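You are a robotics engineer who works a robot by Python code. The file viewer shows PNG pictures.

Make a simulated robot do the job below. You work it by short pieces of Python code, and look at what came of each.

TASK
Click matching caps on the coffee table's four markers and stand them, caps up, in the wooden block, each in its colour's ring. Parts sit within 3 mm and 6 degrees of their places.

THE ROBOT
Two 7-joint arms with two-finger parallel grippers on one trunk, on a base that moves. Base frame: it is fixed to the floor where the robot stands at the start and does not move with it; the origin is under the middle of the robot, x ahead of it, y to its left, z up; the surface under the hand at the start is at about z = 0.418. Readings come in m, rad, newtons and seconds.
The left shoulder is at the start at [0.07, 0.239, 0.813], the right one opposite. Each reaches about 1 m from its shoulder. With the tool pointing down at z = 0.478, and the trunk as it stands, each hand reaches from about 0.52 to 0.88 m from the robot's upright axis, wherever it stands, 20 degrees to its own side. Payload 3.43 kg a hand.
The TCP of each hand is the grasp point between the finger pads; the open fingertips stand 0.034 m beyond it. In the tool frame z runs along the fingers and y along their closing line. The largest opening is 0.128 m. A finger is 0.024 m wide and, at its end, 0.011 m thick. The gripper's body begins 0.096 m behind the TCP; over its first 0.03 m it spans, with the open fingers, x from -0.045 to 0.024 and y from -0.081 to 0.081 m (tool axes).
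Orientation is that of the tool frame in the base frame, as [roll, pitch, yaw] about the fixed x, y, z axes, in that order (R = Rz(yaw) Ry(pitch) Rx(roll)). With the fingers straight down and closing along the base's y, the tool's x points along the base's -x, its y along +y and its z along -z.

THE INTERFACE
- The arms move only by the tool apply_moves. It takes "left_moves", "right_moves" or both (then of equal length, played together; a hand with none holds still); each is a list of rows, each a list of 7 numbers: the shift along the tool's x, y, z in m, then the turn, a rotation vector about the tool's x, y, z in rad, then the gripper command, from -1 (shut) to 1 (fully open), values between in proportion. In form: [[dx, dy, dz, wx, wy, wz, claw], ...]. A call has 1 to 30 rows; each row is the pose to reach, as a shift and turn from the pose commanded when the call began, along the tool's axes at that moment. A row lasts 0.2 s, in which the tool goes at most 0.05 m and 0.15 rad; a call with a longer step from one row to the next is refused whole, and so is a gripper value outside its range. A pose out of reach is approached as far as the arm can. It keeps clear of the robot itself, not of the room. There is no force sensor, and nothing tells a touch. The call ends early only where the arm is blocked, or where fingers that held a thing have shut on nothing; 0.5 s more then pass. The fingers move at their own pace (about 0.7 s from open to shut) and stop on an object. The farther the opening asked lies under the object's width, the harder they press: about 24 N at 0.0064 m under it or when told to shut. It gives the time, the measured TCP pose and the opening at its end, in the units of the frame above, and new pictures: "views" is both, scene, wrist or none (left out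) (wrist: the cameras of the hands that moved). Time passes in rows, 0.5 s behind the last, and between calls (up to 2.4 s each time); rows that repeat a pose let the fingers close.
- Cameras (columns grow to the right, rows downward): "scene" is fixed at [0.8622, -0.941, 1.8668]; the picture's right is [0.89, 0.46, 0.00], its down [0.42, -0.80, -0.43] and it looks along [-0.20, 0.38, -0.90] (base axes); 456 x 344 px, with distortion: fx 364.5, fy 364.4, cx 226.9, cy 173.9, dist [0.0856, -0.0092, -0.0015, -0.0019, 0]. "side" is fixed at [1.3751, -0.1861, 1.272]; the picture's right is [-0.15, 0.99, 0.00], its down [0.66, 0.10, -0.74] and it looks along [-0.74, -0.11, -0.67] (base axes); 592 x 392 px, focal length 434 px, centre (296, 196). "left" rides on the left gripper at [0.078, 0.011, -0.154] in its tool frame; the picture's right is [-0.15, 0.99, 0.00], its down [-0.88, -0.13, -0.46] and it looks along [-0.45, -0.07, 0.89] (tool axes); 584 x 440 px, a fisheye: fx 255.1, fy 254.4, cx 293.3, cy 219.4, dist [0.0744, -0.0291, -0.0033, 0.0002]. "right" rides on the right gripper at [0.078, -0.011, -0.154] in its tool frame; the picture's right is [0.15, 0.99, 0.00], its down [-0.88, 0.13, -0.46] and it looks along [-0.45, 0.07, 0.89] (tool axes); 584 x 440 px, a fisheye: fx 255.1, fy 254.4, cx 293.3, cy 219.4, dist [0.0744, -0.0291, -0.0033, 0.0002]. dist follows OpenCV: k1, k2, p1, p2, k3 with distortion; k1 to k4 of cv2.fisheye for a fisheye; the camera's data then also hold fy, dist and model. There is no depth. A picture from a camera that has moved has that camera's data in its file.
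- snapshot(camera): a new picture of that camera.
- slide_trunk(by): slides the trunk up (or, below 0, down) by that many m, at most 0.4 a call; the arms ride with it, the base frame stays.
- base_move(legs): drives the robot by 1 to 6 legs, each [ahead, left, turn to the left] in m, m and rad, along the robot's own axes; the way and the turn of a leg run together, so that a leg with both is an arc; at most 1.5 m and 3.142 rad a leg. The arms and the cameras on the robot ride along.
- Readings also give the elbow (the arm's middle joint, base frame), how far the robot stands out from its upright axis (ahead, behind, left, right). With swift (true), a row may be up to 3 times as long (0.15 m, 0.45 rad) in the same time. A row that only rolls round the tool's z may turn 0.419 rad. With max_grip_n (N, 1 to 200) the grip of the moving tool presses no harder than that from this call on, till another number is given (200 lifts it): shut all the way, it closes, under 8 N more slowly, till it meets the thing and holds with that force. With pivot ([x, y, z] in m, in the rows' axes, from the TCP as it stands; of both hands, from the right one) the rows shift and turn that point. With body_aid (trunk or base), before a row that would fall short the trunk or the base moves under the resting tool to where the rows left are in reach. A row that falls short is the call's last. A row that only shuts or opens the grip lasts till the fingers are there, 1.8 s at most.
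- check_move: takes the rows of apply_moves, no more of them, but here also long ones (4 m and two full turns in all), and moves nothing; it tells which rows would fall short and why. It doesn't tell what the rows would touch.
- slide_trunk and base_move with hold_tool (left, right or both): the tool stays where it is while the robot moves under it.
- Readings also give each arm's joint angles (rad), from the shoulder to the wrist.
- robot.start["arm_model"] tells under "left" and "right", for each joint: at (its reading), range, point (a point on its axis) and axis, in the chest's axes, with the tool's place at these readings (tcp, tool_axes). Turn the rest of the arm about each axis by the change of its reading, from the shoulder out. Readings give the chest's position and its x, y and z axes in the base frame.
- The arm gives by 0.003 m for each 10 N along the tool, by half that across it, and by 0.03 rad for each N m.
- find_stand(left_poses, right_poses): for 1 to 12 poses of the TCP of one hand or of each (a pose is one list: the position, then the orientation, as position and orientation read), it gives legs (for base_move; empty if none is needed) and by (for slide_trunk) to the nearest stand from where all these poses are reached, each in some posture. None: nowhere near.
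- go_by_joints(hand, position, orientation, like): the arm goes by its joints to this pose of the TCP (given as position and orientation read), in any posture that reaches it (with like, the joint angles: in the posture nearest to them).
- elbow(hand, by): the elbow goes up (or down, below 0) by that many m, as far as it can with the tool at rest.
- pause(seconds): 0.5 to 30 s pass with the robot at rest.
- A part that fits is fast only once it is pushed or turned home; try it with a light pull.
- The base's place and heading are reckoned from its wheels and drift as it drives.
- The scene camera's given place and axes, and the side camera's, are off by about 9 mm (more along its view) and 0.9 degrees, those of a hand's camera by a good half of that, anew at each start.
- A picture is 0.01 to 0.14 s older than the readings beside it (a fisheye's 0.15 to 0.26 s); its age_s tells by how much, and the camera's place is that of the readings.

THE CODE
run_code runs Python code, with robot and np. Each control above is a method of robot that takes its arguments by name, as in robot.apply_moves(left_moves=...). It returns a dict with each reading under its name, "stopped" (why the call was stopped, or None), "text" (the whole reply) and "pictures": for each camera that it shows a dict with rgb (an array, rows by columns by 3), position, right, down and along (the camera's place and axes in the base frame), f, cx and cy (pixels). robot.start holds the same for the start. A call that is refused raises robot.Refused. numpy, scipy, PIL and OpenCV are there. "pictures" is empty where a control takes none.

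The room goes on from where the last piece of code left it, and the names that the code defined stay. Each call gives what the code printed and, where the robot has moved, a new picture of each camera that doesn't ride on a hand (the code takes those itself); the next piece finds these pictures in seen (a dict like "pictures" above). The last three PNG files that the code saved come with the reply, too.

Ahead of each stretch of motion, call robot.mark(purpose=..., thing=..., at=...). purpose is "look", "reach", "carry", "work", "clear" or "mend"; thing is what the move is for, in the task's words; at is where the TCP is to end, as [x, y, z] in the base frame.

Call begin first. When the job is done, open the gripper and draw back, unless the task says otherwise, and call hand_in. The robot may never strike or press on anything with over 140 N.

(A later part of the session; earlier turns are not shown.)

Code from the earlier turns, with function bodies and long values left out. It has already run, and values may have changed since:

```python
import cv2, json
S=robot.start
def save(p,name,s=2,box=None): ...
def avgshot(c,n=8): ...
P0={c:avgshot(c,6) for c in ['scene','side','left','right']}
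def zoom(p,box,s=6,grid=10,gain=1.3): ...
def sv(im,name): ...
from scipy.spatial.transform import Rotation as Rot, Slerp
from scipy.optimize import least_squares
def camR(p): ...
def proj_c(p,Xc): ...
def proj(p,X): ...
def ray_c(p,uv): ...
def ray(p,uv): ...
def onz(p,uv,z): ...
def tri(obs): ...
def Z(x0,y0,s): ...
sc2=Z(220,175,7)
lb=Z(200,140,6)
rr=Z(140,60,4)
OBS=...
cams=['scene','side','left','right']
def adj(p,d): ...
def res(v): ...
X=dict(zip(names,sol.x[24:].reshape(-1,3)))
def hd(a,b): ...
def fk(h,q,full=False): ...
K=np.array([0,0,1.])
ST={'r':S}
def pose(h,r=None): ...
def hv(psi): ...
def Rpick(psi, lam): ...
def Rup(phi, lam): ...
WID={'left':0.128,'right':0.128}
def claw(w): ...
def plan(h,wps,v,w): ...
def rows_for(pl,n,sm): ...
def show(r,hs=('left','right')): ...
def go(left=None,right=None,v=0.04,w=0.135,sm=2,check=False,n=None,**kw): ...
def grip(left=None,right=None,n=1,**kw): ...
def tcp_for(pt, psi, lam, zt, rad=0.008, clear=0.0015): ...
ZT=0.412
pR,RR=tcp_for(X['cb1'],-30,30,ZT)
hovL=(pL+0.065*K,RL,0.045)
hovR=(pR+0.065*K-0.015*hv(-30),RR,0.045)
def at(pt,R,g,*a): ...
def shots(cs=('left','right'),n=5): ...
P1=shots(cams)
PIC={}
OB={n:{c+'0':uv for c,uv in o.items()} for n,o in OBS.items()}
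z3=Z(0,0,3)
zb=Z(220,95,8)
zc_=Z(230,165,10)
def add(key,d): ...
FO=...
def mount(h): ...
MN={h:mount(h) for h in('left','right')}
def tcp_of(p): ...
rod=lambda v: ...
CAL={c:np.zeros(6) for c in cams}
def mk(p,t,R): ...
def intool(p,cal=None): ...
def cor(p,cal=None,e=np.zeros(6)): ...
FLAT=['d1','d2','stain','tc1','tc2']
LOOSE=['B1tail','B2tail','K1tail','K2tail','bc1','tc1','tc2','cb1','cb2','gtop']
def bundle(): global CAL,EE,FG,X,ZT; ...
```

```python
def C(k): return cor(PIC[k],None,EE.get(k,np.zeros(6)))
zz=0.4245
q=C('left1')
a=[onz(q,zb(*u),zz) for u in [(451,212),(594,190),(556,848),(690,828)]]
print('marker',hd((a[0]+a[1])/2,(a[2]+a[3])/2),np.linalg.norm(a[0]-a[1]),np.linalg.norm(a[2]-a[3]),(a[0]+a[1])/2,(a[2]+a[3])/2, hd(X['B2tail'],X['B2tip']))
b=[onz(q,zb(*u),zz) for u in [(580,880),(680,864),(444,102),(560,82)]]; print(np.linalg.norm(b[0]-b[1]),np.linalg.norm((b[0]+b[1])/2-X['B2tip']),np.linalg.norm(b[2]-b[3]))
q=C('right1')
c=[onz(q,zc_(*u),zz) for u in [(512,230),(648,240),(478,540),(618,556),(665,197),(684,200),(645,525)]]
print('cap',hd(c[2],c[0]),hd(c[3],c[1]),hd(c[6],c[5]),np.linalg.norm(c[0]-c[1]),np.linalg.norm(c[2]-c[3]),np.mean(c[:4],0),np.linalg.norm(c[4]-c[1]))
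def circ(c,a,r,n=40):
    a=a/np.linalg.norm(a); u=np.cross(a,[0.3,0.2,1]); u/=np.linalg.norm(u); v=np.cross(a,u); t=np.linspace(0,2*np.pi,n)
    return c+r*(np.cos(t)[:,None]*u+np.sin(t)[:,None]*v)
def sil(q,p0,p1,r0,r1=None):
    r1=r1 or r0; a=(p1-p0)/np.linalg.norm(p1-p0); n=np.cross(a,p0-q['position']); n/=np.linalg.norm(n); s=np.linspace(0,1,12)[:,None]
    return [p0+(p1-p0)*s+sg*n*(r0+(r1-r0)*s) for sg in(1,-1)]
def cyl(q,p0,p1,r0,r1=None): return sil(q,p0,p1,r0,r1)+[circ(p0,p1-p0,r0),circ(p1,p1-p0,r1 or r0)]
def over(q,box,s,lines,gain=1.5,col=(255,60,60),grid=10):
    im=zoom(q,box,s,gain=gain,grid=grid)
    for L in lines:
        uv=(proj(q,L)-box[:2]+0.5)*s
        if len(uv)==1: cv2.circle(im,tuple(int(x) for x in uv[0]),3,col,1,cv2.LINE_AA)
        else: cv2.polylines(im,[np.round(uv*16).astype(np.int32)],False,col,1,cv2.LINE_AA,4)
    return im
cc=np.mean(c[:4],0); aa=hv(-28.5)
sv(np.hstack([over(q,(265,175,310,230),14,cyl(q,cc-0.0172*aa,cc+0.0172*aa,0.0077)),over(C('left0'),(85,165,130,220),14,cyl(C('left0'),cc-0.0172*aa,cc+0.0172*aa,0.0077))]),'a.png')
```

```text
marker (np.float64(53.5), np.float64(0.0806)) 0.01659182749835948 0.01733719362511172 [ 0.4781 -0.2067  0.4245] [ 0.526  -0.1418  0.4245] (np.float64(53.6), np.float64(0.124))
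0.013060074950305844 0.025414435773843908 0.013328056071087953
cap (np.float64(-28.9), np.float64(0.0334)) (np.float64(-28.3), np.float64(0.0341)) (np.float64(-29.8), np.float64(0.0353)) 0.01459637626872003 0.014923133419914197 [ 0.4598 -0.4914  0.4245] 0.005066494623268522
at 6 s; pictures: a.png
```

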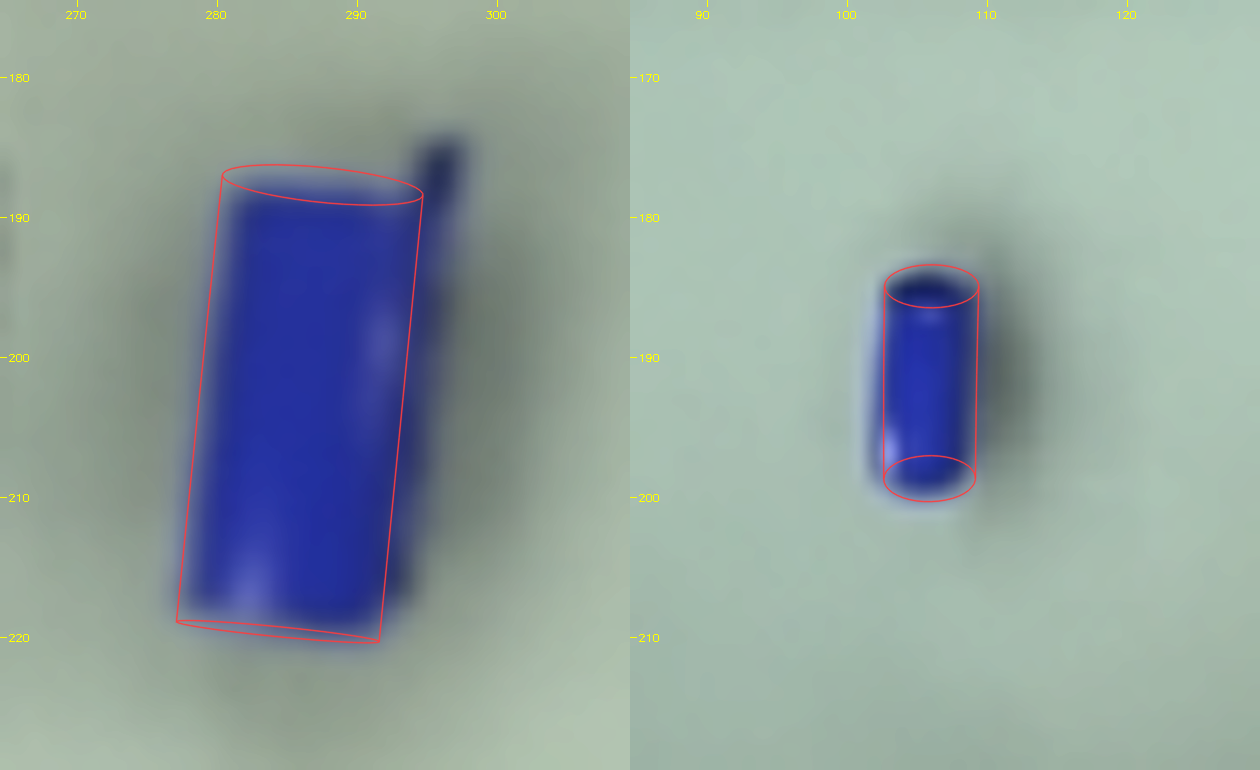

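```python
ZT=0.417
ptL=(a[2]+a[3])/2; ptL=ptL+hv(53.5)*((X['B2tip']-ptL)@hv(53.5)-0.056)
pL,RL=tcp_for(ptL,53.5-180,0,ZT,clear=0.002)
ptR=cc-0.002*hv(-29)+0.0007*hv(-119)
pR,RR=tcp_for(ptR,-29,30,ZT,rad=0.0077,clear=0.0012)
print(pL,pR)
robot.mark(purpose='reach',thing='blue marker (left hand) and blue cap (right hand)',at=[float(x) for x in pR])
r=go([(pL+0.03*K,RL,0.038),(pL,RL,0.034)],[(pR+0.03*K,RR,0.038),(pR,RR,0.034)],v=0.02)
P2=shots(cams)
for c in ('left','right'): PIC[c+'2']=P2[c]
def marks(q): return [X[n][None] for n in X]
sv(over(C('left2'),(0,0,584,320),3,[],gain=1.4,grid=20),'a.png')
sv(over(C('right2'),(0,0,584,320),3,[],gain=1.4,grid=20),'b.png')
sv(np.hstack([zoom(P2['left'],(250,110,340,280),7,gain=1.6),zoom(P2['right'],(250,110,340,280),7,gain=1.6)]),'c.png')
```

```text
[ 0.5107 -0.1625  0.453 ] [ 0.4487 -0.486   0.4536]
left err mm [ 0.3518 -0.1904 -1.2   ] deg [-0.0646 -0.2797 -0.0666]
right err mm [ 0.7423 -0.6678  0.2551] deg [0.0544 0.1401 0.054 ]
t 7.5 stopped None chest [0.0028, -0.0019, 0.8144]
  left [0.5111, -0.1627, 0.4518] [-3.137, 0.002, -2.209] w 0.0359 q [1.356, -0.075, -1.646, 1.506, 1.353, -1.497, 2.532] elb [0.4844, 0.1736, 0.7198]
  right [0.4494, -0.4867, 0.4539] [-3.142, -0.521, -0.505] w 0.0357 q [1.246, 1.48, -1.766, 2.347, 0.611, -1.216, -1.501] elb [0.1355, -0.6625, 0.7857]
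at 7 s; pictures: scene, side, a.png, b.png, c.png
```

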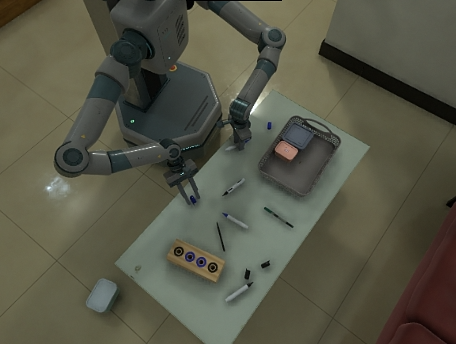

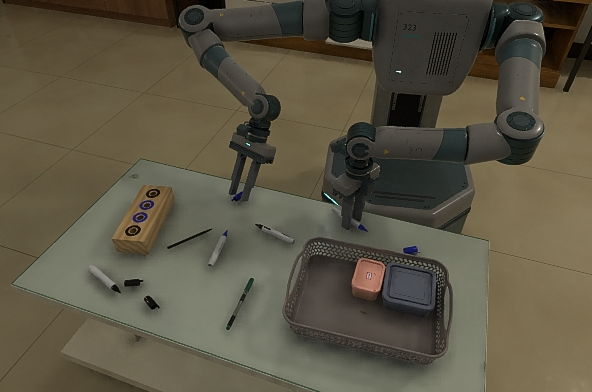

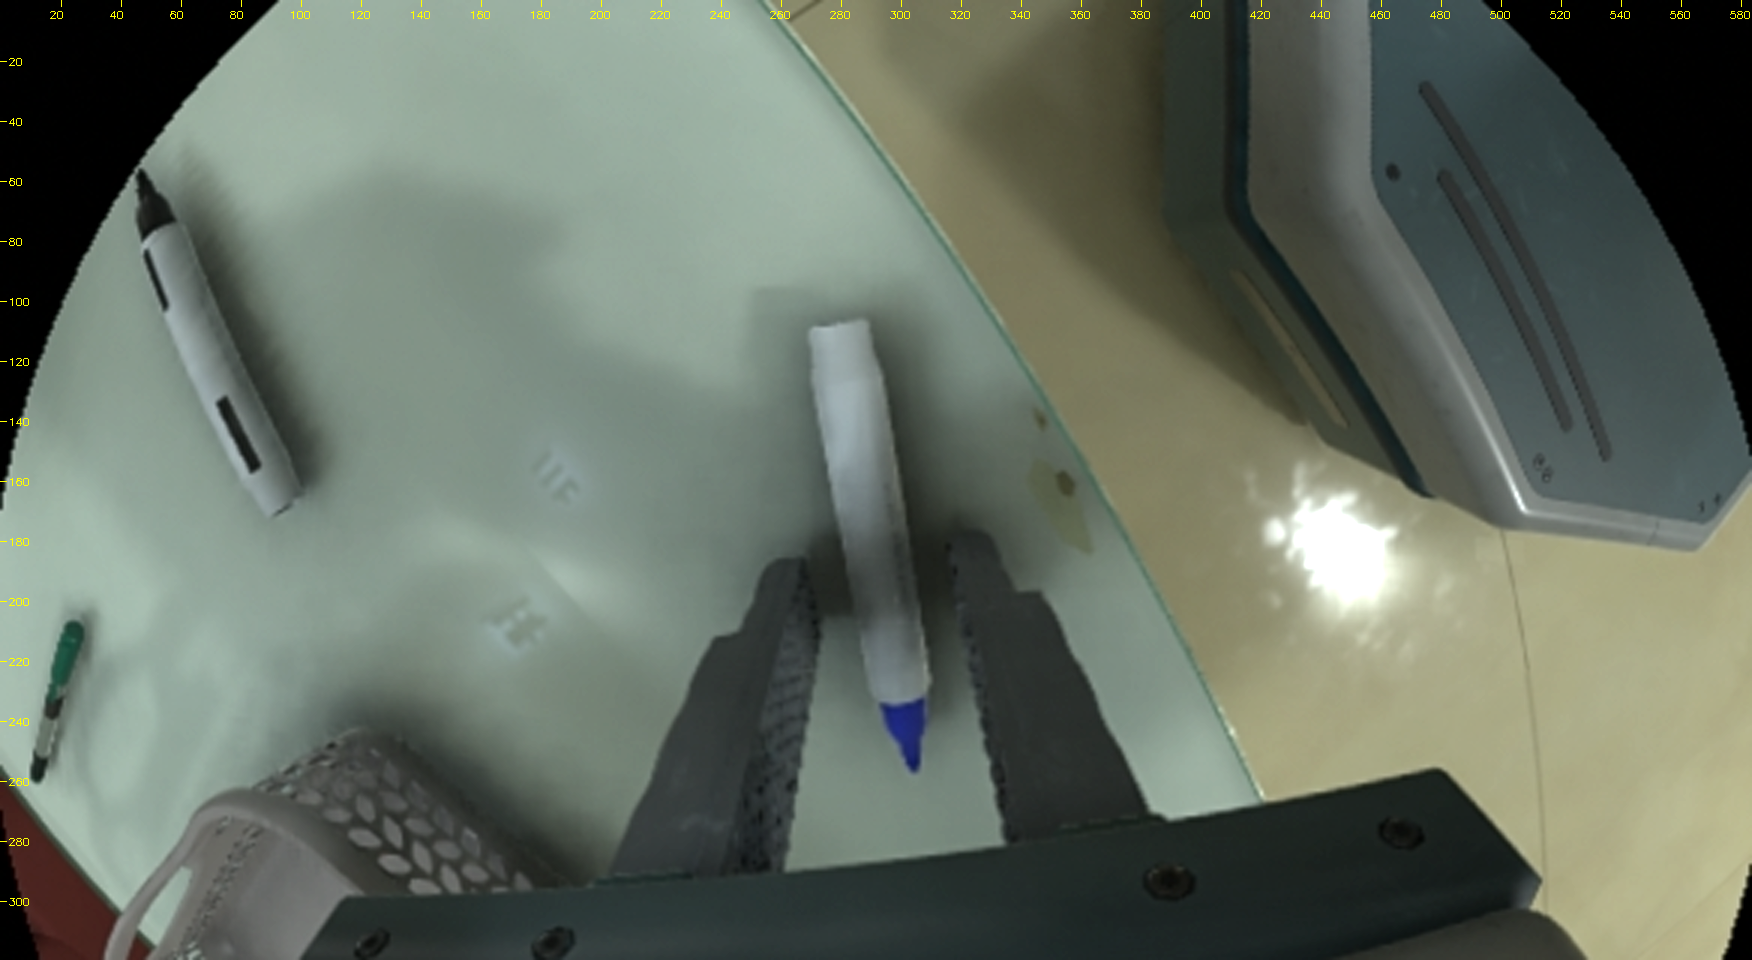

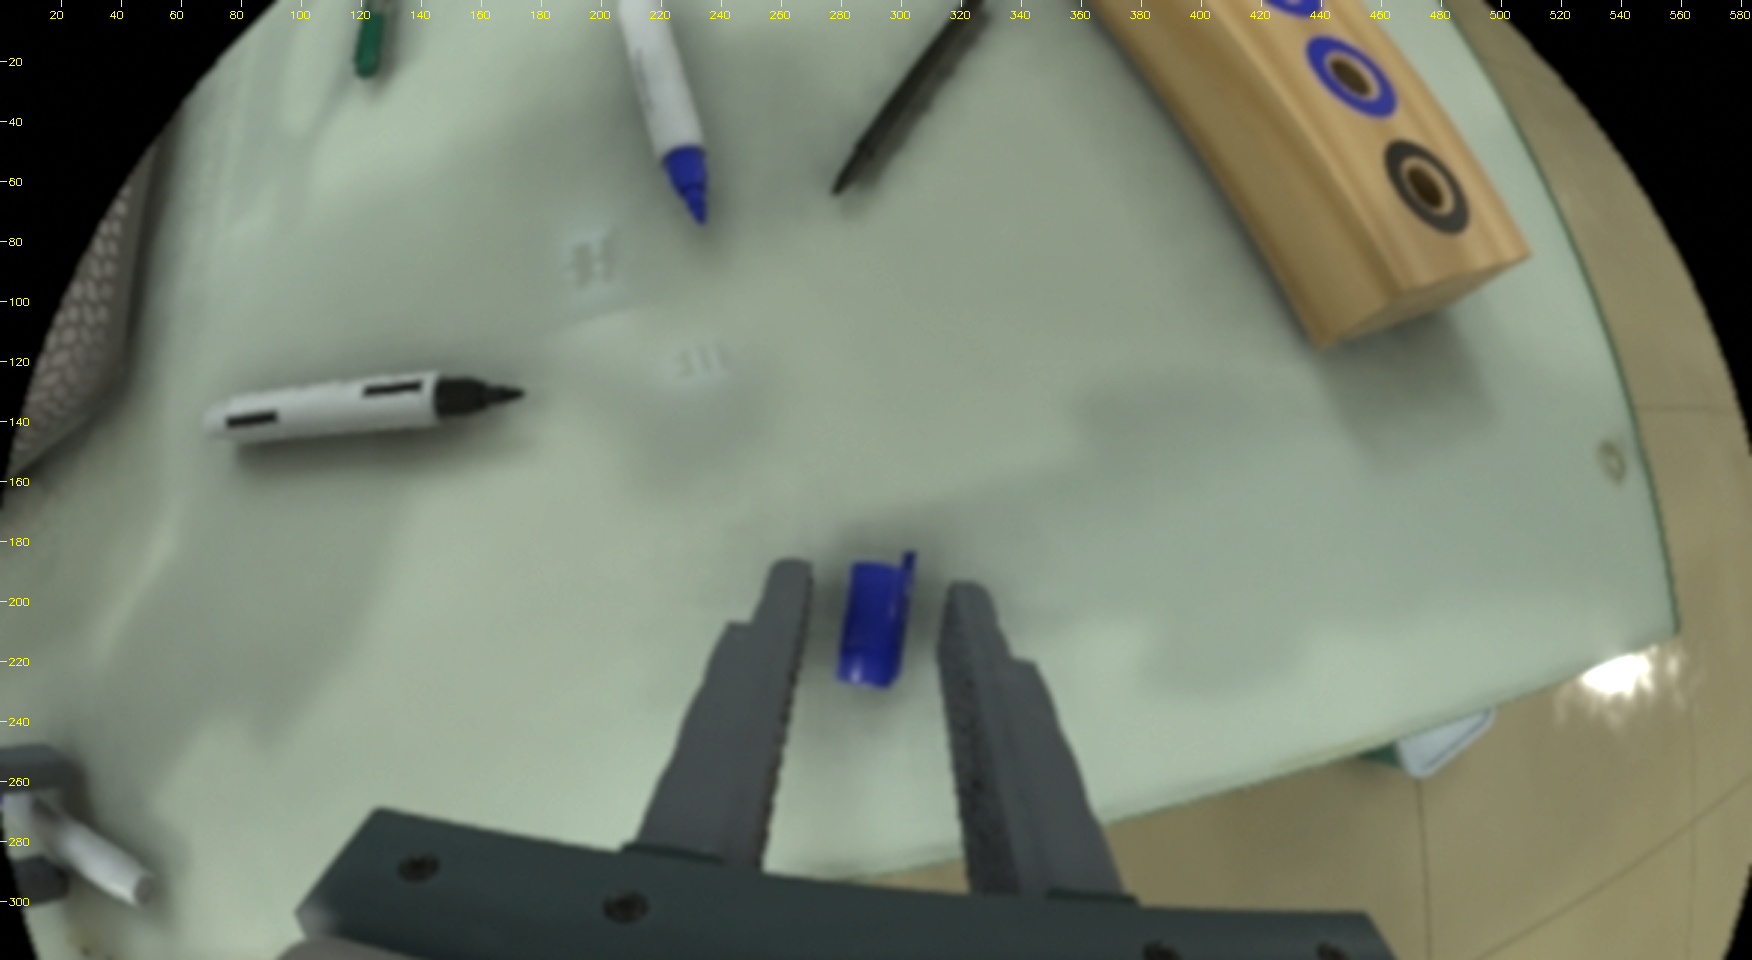

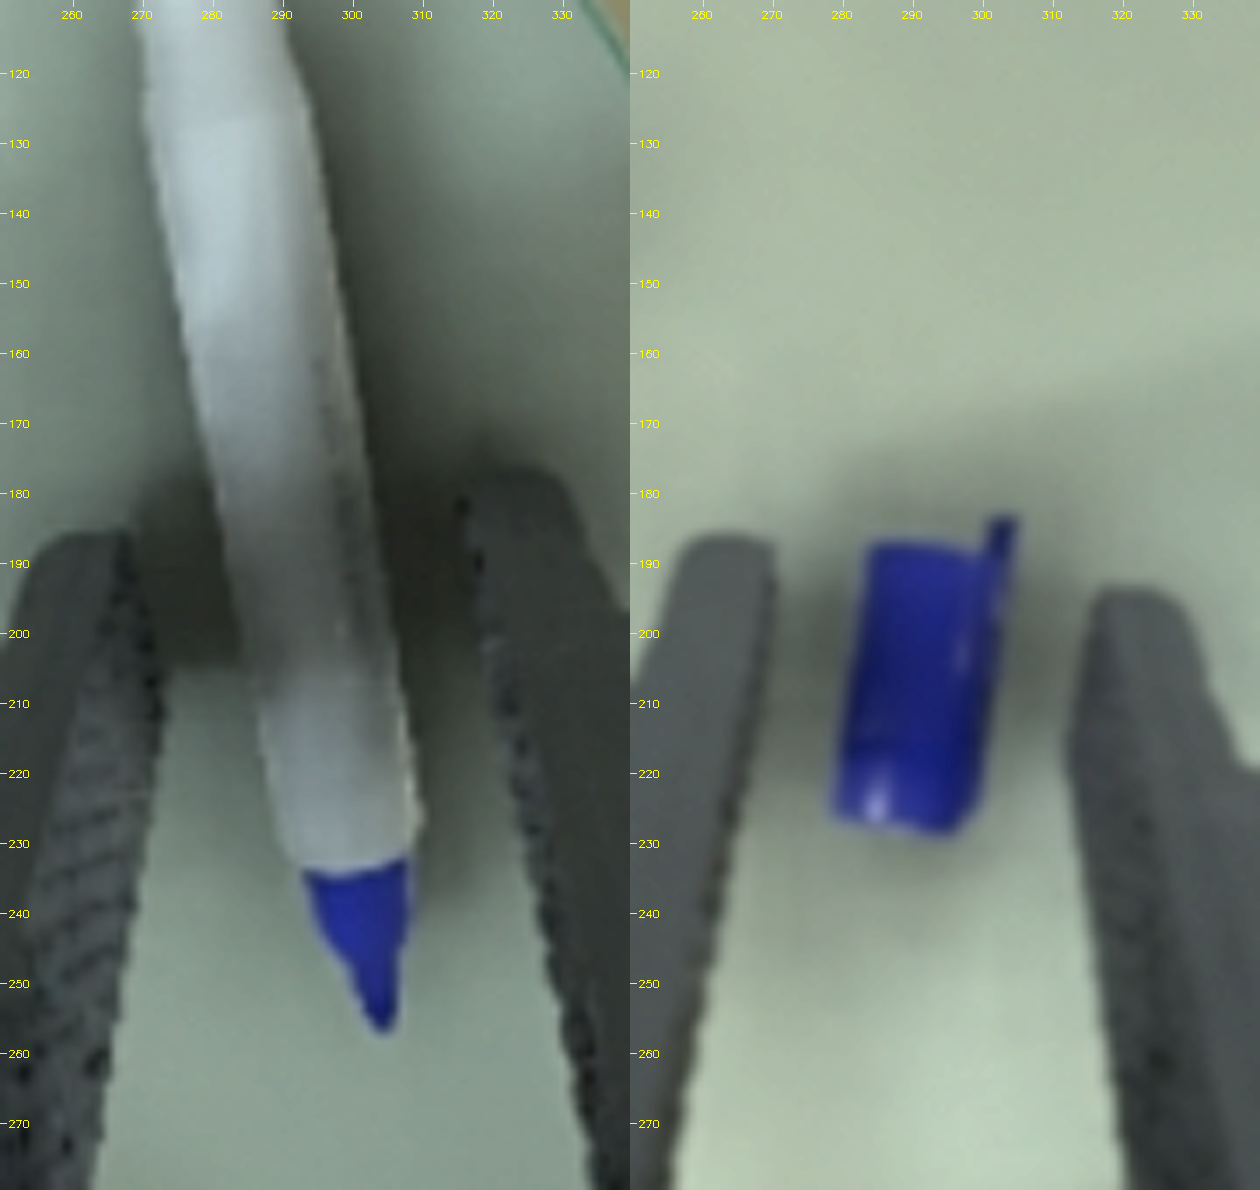

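```python
z7=Z(250,110,7)
add('left2',dict(K1tip=z3(139,170),gtop=z3(75,621),gend=z3(36,783),B2tip=z7(385,1034),B2tail=z3(839,324),d1=z3(1040,418),d2=z3(1066,483),s1a=z3(1424,86),s1b=z3(1606,458),s2a=z3(1442,174),s2b=z3(1567,428),k1a=z3(156,280),k1b=z3(238,435)))
add('right2',dict(h1=z3(1426,187),h2=z3(1351,76),ptip=z3(834,194),B1tip=z3(703,224),K1tip=z3(526,393),gtop=z3(366,77),cb1=z7(910-630,688),stain=z3(1612,461),tc1=z3(1679,632),bc4=z3(1532,255),k1a=z3(393,389),k1b=z3(252,419)))
OB['bc1'].pop('right1',None)
bundle()
for h in('left','right'): print(C(h+'2')['T'][0])
for n in ['B2tip','cb1','h1','h2','h3','h4','B1tip','K1tip']: print(n,X[n])
```

```text
scene0 0.34 [('gtop', [-1.0, -0.3]), ('bc2', [-0.3, -1.2])]
side0 0.26 [('K1tail', [-0.2, -0.9]), ('tc2', [-1.1, -0.2])]
left0 0.32 []
left1 0.25 [('K1tail', [0.0, 1.0])]
right0 0.31 [('tc2', [0.9, 0.4])]
right1 0.3 [('K1tail', [1.0, 0.1])]
left2 0.25 [('gtop', [0.0, 1.1])]
right2 0.18 []
  f left0 1 -1 [-0.1766 -0.3774]
  f left0 -1 -1 [ 0.0806 -0.1067]
  f left0 1 1 [0.003  0.0724]
  f left0 -1 1 [-0.0096  0.2991]
  f right0 1 -1 [-0.0077  0.0666]
  f right0 -1 -1 [-0.2068 -0.6592]
  f right0 1 1 [0.3348 0.1225]
  f right0 -1 1 [-0.4794 -0.4795]
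  f left1 1 -1 [ 0.195 -0.134]
  f left1 -1 -1 [-0.1627  0.3969]
  f left1 1 1 [-0.1515 -0.0478]
  f right1 1 -1 [0.1091 0.2608]
  f right1 1 1 [0.5118 0.0386]
  f right1 -1 1 [-0.3233  0.0254]
{'scene': array([-0.0031, -0.0013,  0.0066,  0.0097,  0.0006,  0.0072]), 'side': array([ 0.0002, -0.0045,  0.011 , -0.0018, -0.0012, -0.0055]), 'left': array([-0.0043, -0.0014,  0.0016, -0.0015, -0.0046,  0.0078]), 'right': array([ 0.0046,  0.0011, -0.0047, -0.001 , -0.0007,  0.001 ])}
{'left0': array([ 0.0003,  0.0009, -0.    , -0.0006, -0.0002, -0.0005]), 'left1': array([ 0.0001, -0.0004, -0.0004,  0.002 ,  0.0001,  0.0001]), 'right0': array([ 0.0001, -0.0001,  0.    , -0.0001, -0.0001, -0.    ]), 'right1': array([ 0.0003, -0.0003, -0.0004,  0.0011, -0.0006, -0.0005]), 'left2': array([-0.0002,  0.0002,  0.0003, -0.0004,  0.0001,  0.0001]), 'right2': array([-0.0009,  0.0001,  0.0007, -0.0011,  0.0003,  0.0002])}
[-0.0004  0.0005 -0.0001  0.003   0.0031]
sd
[0.0005 0.0004 0.001  0.0021 0.0018 0.0015 0.0006 0.0004 0.001  0.0018 0.0015 0.0015]
[0.0001 0.0002 0.0006 0.0014 0.0013]
ZT
0.4149925275365914
[ 0.5113 -0.1632  0.452 ]
[ 0.4485 -0.4862  0.4549]
B2tip [ 0.5446 -0.1173  0.424 ]
cb1 [ 0.4601 -0.4917  0.4241]
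h1 [ 0.5298 -0.717   0.4651]
h2 [ 0.578  -0.7148  0.4651]
h3 [ 0.626  -0.7127  0.4651]
h4 [ 0.6741 -0.7109  0.4652]
B1tip [ 0.5962 -0.4896  0.4236]
K1tip [ 0.5631 -0.4219  0.4236]
at 7 s; pictures: none, as the robot has not moved
```

```python
robot.mark(purpose='reach',thing='blue marker (left hand) and blue cap (right hand)',at=[float(x) for x in pR-0.002*K])
d=pose('right')[1].T@(-0.002*K)
r=robot.apply_moves(left_moves=[[0,0,0,0,0,0,claw(0.03)],[0,0,0,0,0,0,-1]],right_moves=[[*d,0,0,0,claw(0.03)],[*d,0,0,0,-1]]); ST['r']=r; WID.update(left=0,right=0); show(r)
P3=shots()
sv(np.hstack([zoom(P3['left'],(250,110,340,280),7,gain=1.6),zoom(P3['right'],(250,110,340,280),7,gain=1.6)]),'c.png')
```

```text
t 8.1 stopped None chest [0.0023, -0.0016, 0.8144]
  left [0.5107, -0.1623, 0.4517] [-3.141, 0.002, -2.208] w 0.015 q [1.354, -0.075, -1.646, 1.503, 1.356, -1.499, 2.529] elb [0.4844, 0.1736, 0.7198]
  right [0.4498, -0.4869, 0.4535] [-3.142, -0.523, -0.505] w 0.0177 q [1.243, 1.478, -1.766, 2.344, 0.609, -1.215, -1.501] elb [0.1355, -0.6625, 0.7857]
at 8 s; pictures: scene, side, c.png
```

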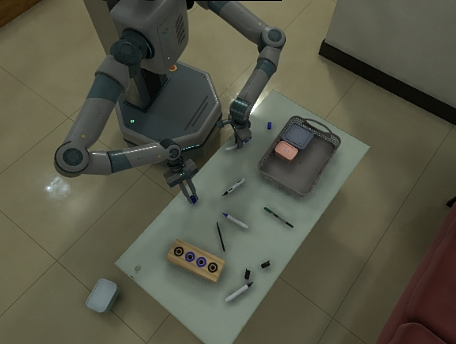

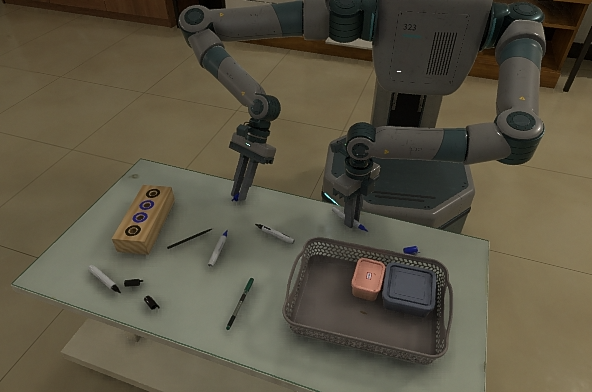

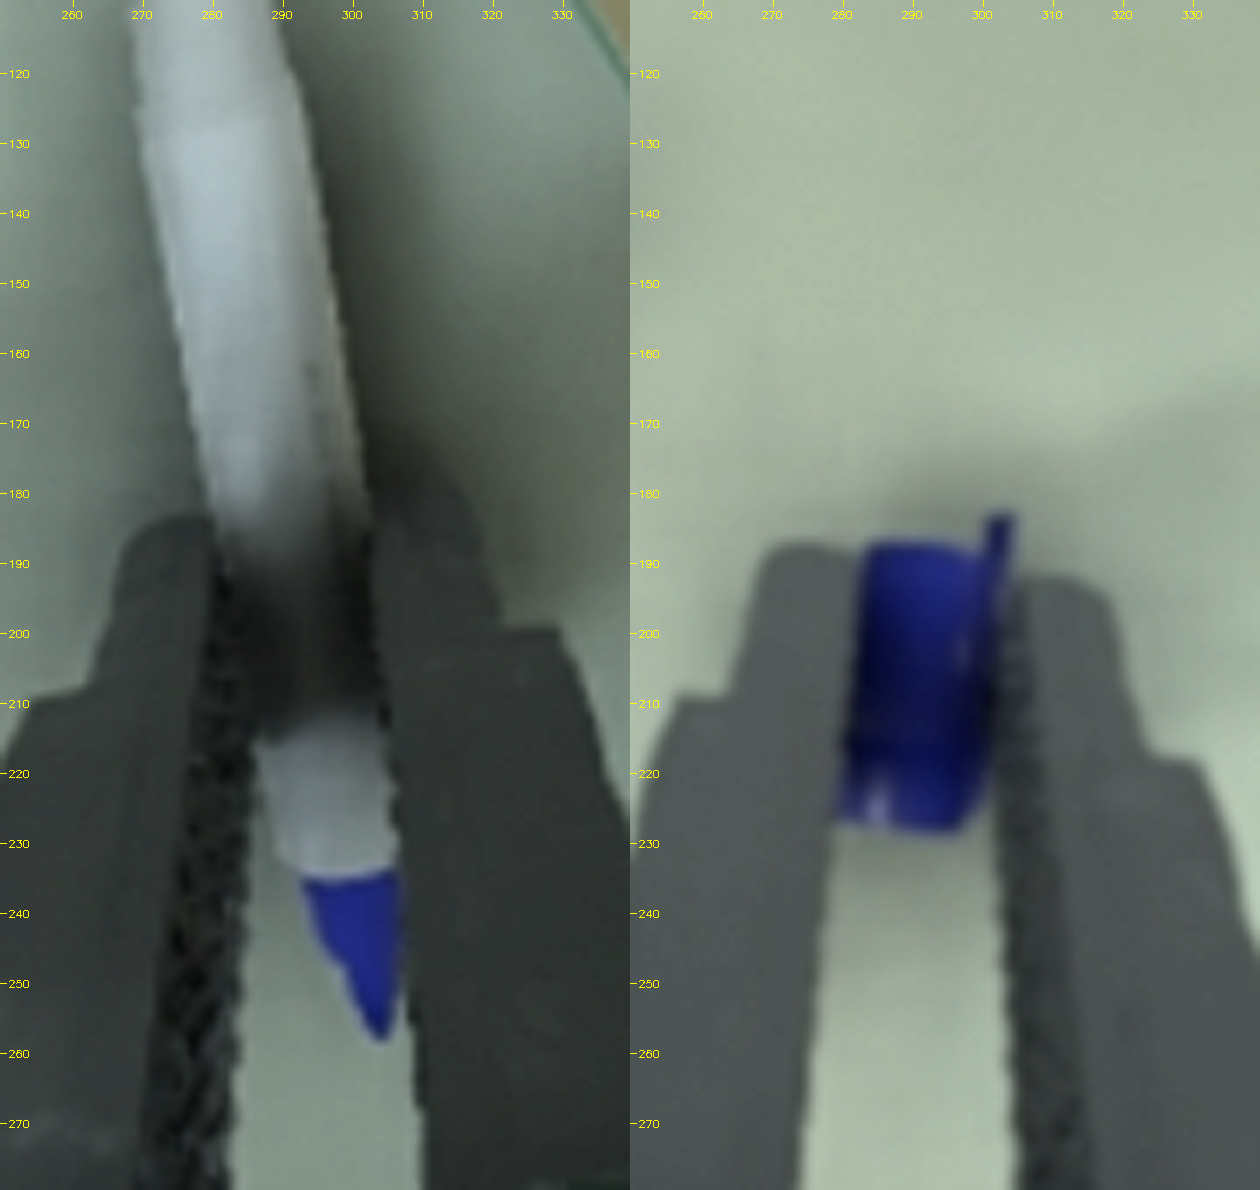

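```python
tL,RL_=C('left2')['T']; tR,RR_=C('right2')['T']
tipL=RL_.T@(X['B2tip']-tL); tipL[1]=0
mouthR=RR_.T@(X['cb1']+0.0168*hv(-29)-tR+0.0007*K); print(tipL,mouthR)
J=np.array([0.62,-0.17,0.64]); FL,FR=-55,35
wl=[(pL+0.06*K,RL),at(J,Rup(FL,0),tipL)]
wr=[(pR+0.06*K,RR),at(J+0.035*K-0.02*hv(FR+40),Rup(FR,30),mouthR),at(J+0.010*K,Rup(FR,30),mouthR,None,0.02)]
go(wl,wr,check=True)
```

```text
[-0.0566  0.      0.0281] [ 0.0107 -0.0008  0.0409]
23 rows: every row is in reach
at 8 s; pictures: scene, side
```

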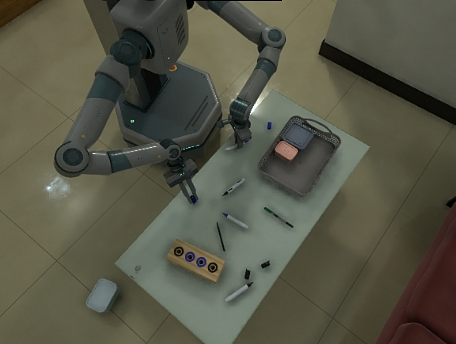

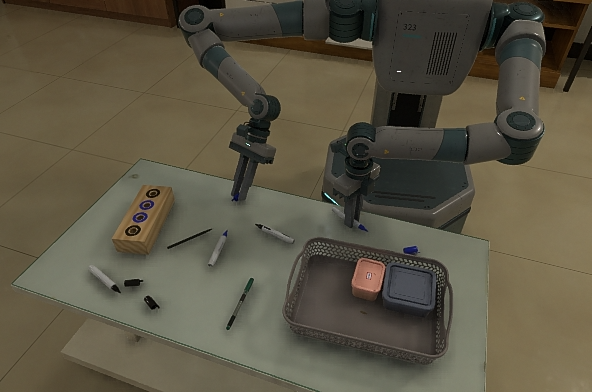

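```python
from scipy.spatial import cKDTree
def boxpts(x,y,z,s=0.006):
    g=[np.linspace(a,b,max(2,int(abs(b-a)/s)+1)) for a,b in(x,y,z)]
    G=np.stack(np.meshgrid(*g,indexing='ij'),-1); m=np.ones(G.shape[:3],bool); m[1:-1,1:-1,1:-1]=False; return G[m]
def handpts(h,w):
    w=max(w,0.015); o=[]
    for s in(1,-1):
        o+=[boxpts((-.012,.012),(s*w/2,s*(w/2+.012)),(0,.034),.004),boxpts((-.013,.013),(s*w/2,s*(w/2+.02)),(-.096,0))]
    sy=0.011 if h=='left' else -0.011
    o+=[boxpts((-.026,.026),(-.081,.081),(-.16,-.096),.01),boxpts((-.046,0),(-.022,.022),(-.145,-.096),.01),boxpts((-.05,.05),(-.05,.05),(-.29,-.16),.015),boxpts((.062,.105),(sy-.02,sy+.02),(-.195,-.145),.01)]
    return np.vstack(o)
def rodpts(p0,p1,r): return np.vstack([circ(p0+(p1-p0)*s,p1-p0,r,9) for s in np.linspace(0,1,max(2,int(np.linalg.norm(p1-p0)/.005)))])
HELD={'left':None,'right':None}
ENV={'basket':boxpts((0.63,0.95),(-0.30,0.08),(0.417,0.495),.01),'block':boxpts((0.495,0.708),(-0.76,-0.666),(0.417,0.467),.005)}
def clear(left=None,right=None,v=0.04,w=0.135,sm=2,n=None):
    pl={h:plan(h,x,v,w) for h,x in (('left',left),('right',right)) if x}
    n=n or int(np.ceil(max(p[0][-1] for p in pl.values())+sm)); rows={h:rows_for(p,n,sm) for h,p in pl.items()}
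    tr={k:cKDTree(e) for k,e in ENV.items()}; out={}
    for i in range(n):
        W={}
        for h in('left','right'):
            t,R=pose(h); wd=WID[h]
            if h in rows: x=np.array(rows[h][i]); t=t+R@x[:3]; R=R@rod(x[3:6]); wd=(x[6]+1)*.064
            pts=handpts(h,wd)
            if HELD[h] is not None: pts=np.vstack([pts,HELD[h]])
            W[h]=pts@R.T+t
            if h in rows:
                out.setdefault(h+'-table',[]).append(W[h][:,2].min()-0.417)
                for k in tr: out.setdefault(h+'-'+k,[]).append(tr[k].query(W[h])[0].min())
        out.setdefault('hands',[]).append(cKDTree(W['left']).query(W['right'])[0].min())
    for k,x in out.items():
        if min(x)<0.06: print(k,np.round(np.array(x)*1000).astype(int).tolist())
    return out
aL=np.array([1.,0,0]); aR=np.array([np.cos(np.pi/6),0,0.5])
HELD['left']=np.vstack([rodpts(tipL,tipL+.025*aL,.002),rodpts(tipL+.02*aL,tipL+.124*aL,.008)]); HELD['right']=rodpts(mouthR,mouthR-.034*aR,.008)
o=clear(wl,wr)
```

```text
left-table [8, 34, 55, 60, 60, 60, 60, 60, 60, 61, 62, 63, 65, 67, 69, 72, 75, 79, 75, 69, 64, 62, 61]
left-basket [73, 84, 80, 71, 61, 54, 49, 47, 49, 48, 51, 52, 50, 49, 46, 46, 45, 39, 32, 24, 19, 20, 21]
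right-table [9, 37, 61, 72, 82, 91, 101, 111, 122, 133, 144, 155, 166, 178, 190, 202, 214, 227, 240, 250, 248, 237, 233]
hands [128, 127, 119, 113, 121, 127, 120, 125, 127, 127, 125, 117, 111, 105, 96, 86, 81, 69, 54, 44, 31, 16, 12]
at 8 s; pictures: none, as the robot has not moved
```

```python
J=np.array([0.615,-0.17,0.655])
wl=[(pL+0.06*K,RL),at(J,Rup(FL,0),tipL)]
wr=[(pR+0.06*K,RR),at(J+0.035*K-0.02*hv(FR+40),Rup(FR,30),mouthR),at(J+0.009*K,Rup(FR,30),mouthR,None,0.02)]
go(wl,wr,check=True)
robot.mark(purpose='carry',thing='blue cap, to just above the blue marker tip',at=[float(x) for x in wr[-1][0]])
r=go(wl,wr)
P4=shots(cams)
sv(np.hstack([zoom(P4['left'],(250,160,350,300),8,gain=1.6),zoom(P4['right'],(240,110,340,250),8,gain=1.6)]),'c.png')
sv(zoom(P4['left'],(0,0,584,320),2,gain=1.4,grid=40),'a.png');sv(zoom(P4['right'],(0,0,584,320),2,gain=1.4,grid=40),'b.png')
```

```text
23 rows: every row is in reach
left err mm [-0.5717  1.3664  0.9608] deg [-0.1712 -0.1342 -0.0039]
right err mm [-0.5982 -0.5146 -1.2409] deg [ 0.2421 -0.1662  0.3921]
t 13.3 stopped None chest [0.0024, -0.0016, 0.8123]
  left [0.5983, -0.1456, 0.5994] [0.054, 1.567, -0.906] w 0.015 q [1.538, 0.281, -2.164, 1.967, -0.744, -0.948, 2.253] elb [0.4891, 0.3312, 0.7814]
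  right [0.5893, -0.1871, 0.6925] [3.138, 1.052, -2.527] w 0.0175 q [1.393, 1.124, -1.358, 2.382, 0.808, -0.862, 0.89] elb [0.2819, -0.6116, 0.7818]
at 13 s; pictures: scene, side, c.png, a.png, b.png
```

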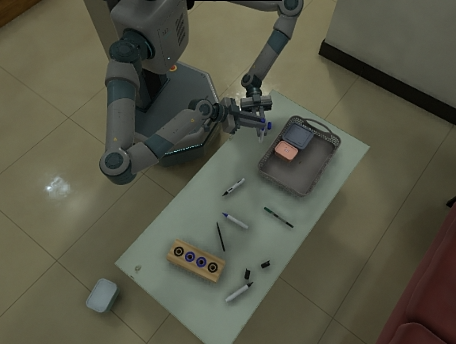

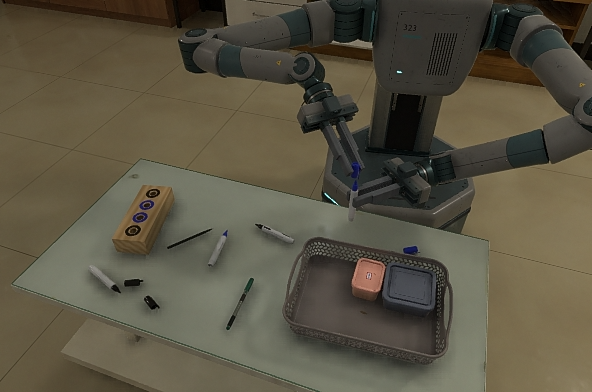

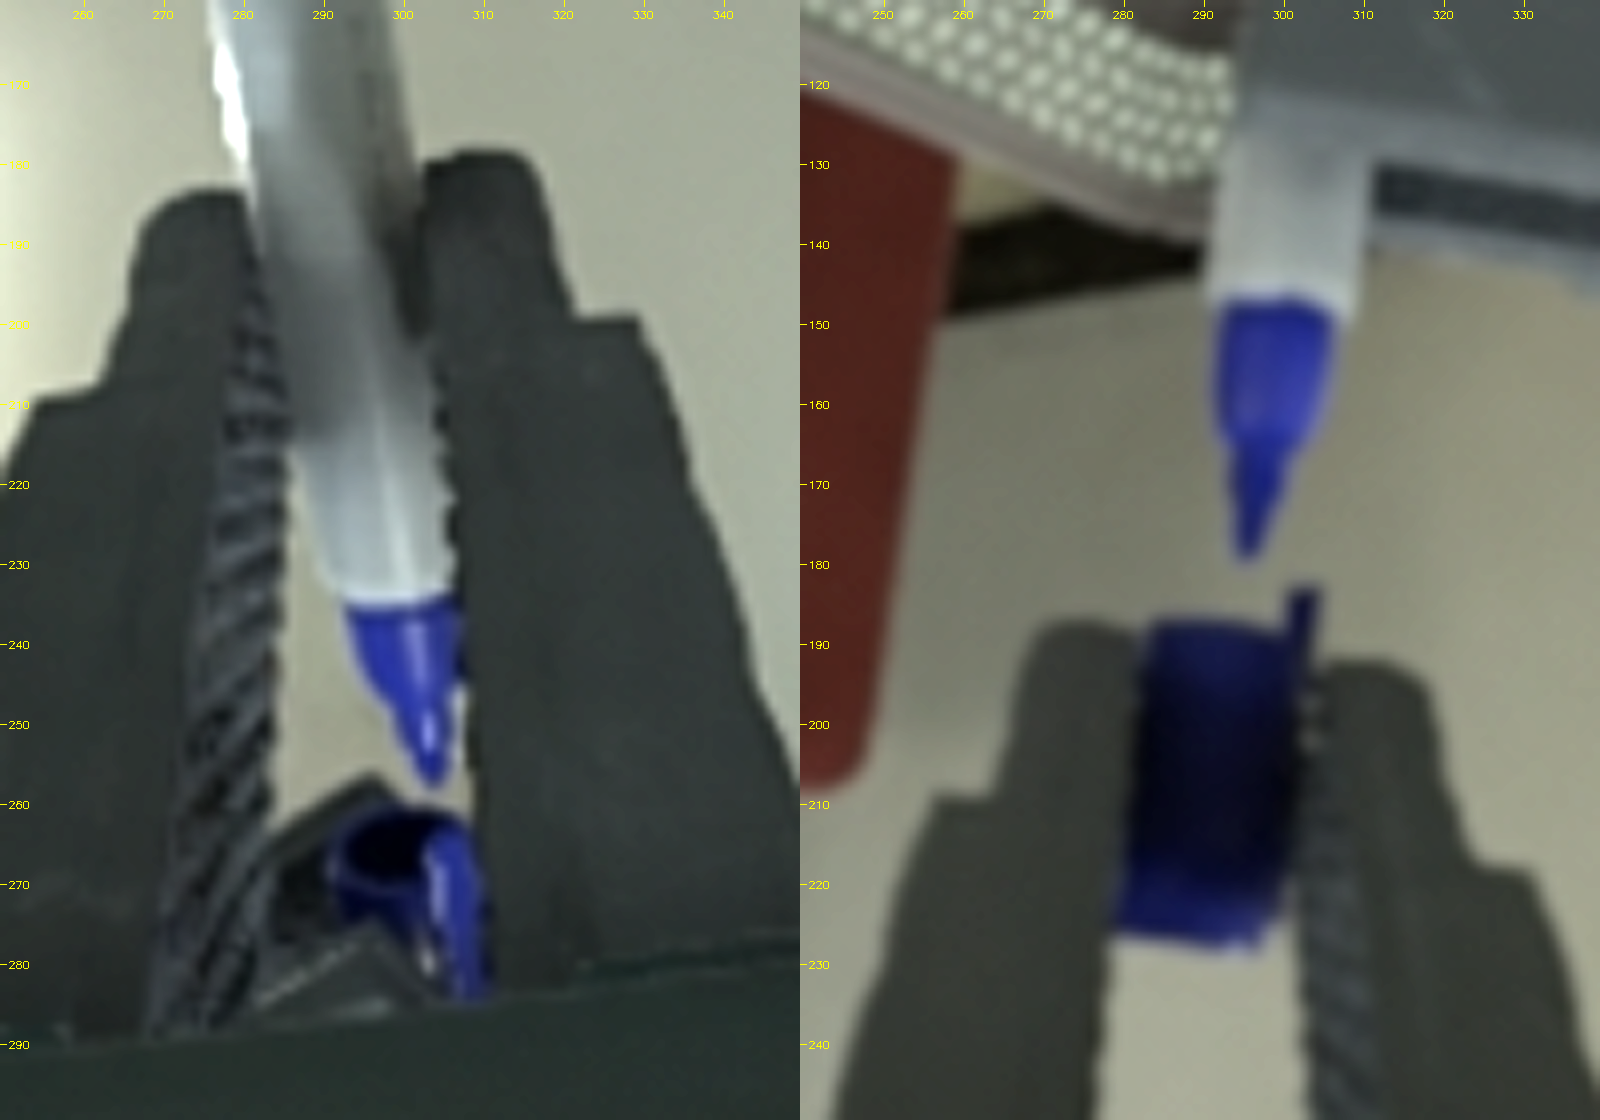

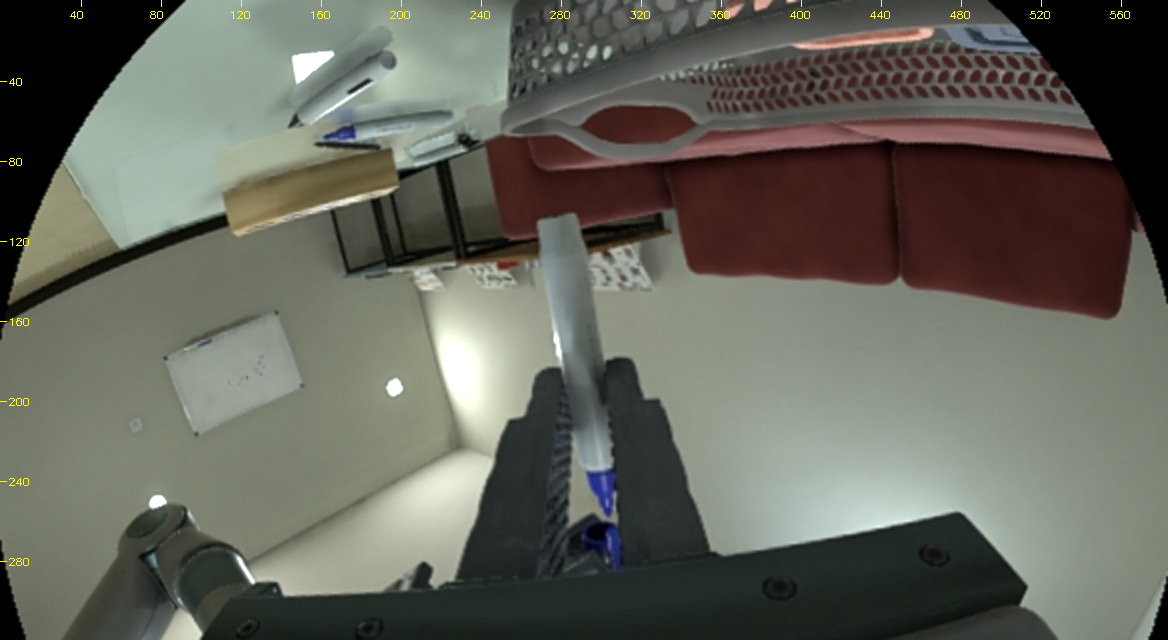

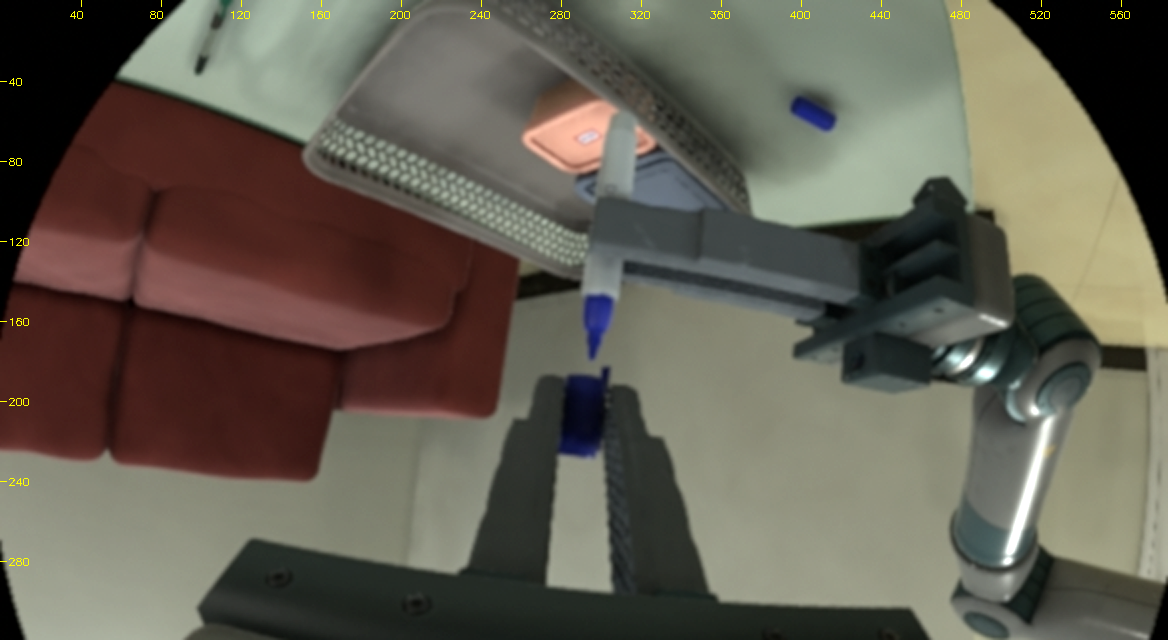

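```python
qL,qR=cor(P4['left']),cor(P4['right']); zl=Z(250,160,8); zr=Z(140,110,8)
tip=tri([(qL,zl(433,788)),(qR,zr(1246,563))]); tail=tri([(qL,(279,107.3)),(qR,(312.3,58.5))]); mo=tri([(qL,zl(403,851)),(qR,zr(1217,632))])
print(tip,tail,mo,'diff',(mo-tip)*1000, 'axis',(tip-tail)/np.linalg.norm(tip-tail),np.linalg.norm(tip-tail))
print(proj(qL,tip)-zl(433,788),proj(qR,tip)-zr(1246,563),proj(qL,mo)-zl(403,851),proj(qR,mo)-zr(1217,632))
tL,RL_=qL['T']; tR,RR_=qR['T']
print('tip in L',RL_.T@(tip-tL),'mouth in R',RR_.T@(mo-tR)); print(RL_@aL,RR_@aR)
am=(tail-tip)/np.linalg.norm(tip-tail); ac=RR_@aR
def mlines(q,tip,am): return cyl(q,tip+.0255*am,tip+.112*am,.008)+sil(q,tip+.0125*am,tip+.0255*am,.0048,.0063)+sil(q,tip,tip+.0125*am,.001,.003)+[circ(tip+.124*am,am,.0066)]
def clines(q,mo,ac): return cyl(q,mo,mo-.0335*ac,.0077)
sv(np.hstack([over(qL,(275,220,325,295),14,mlines(qL,tip,am)+clines(qL,mo,ac),gain=2.2),over(qR,(270,160,320,235),14,mlines(qR,tip,am)+clines(qR,mo,ac),gain=2.2)]),'a.png')
sv(np.hstack([over(qL,(250,100,330,290),6,mlines(qL,tip,am)+clines(qL,mo,ac)),over(qR,(260,45,340,235),6,mlines(qR,tip,am)+clines(qR,mo,ac))]),'b.png')
```

```text
[ 0.6135 -0.1689  0.6569] [ 0.6136 -0.1668  0.5325] [ 0.6109 -0.1732  0.6658] diff [-2.6659 -4.3119  8.9117] axis [-0.0008 -0.0169  0.9999] 0.12448705036304199
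[[0.11   0.4071]] [[-0.2026 -0.3894]] [[-0.0457 -0.1928]] [[0.1071 0.1905]]
tip in L [-0.0573 -0.0003  0.0278] mouth in R [ 0.0115 -0.0016  0.0363]
[ 0.0018 -0.0031 -1.    ] [ 0.0032  0.0035 -1.    ]
at 13 s; pictures: a.png, b.png
```

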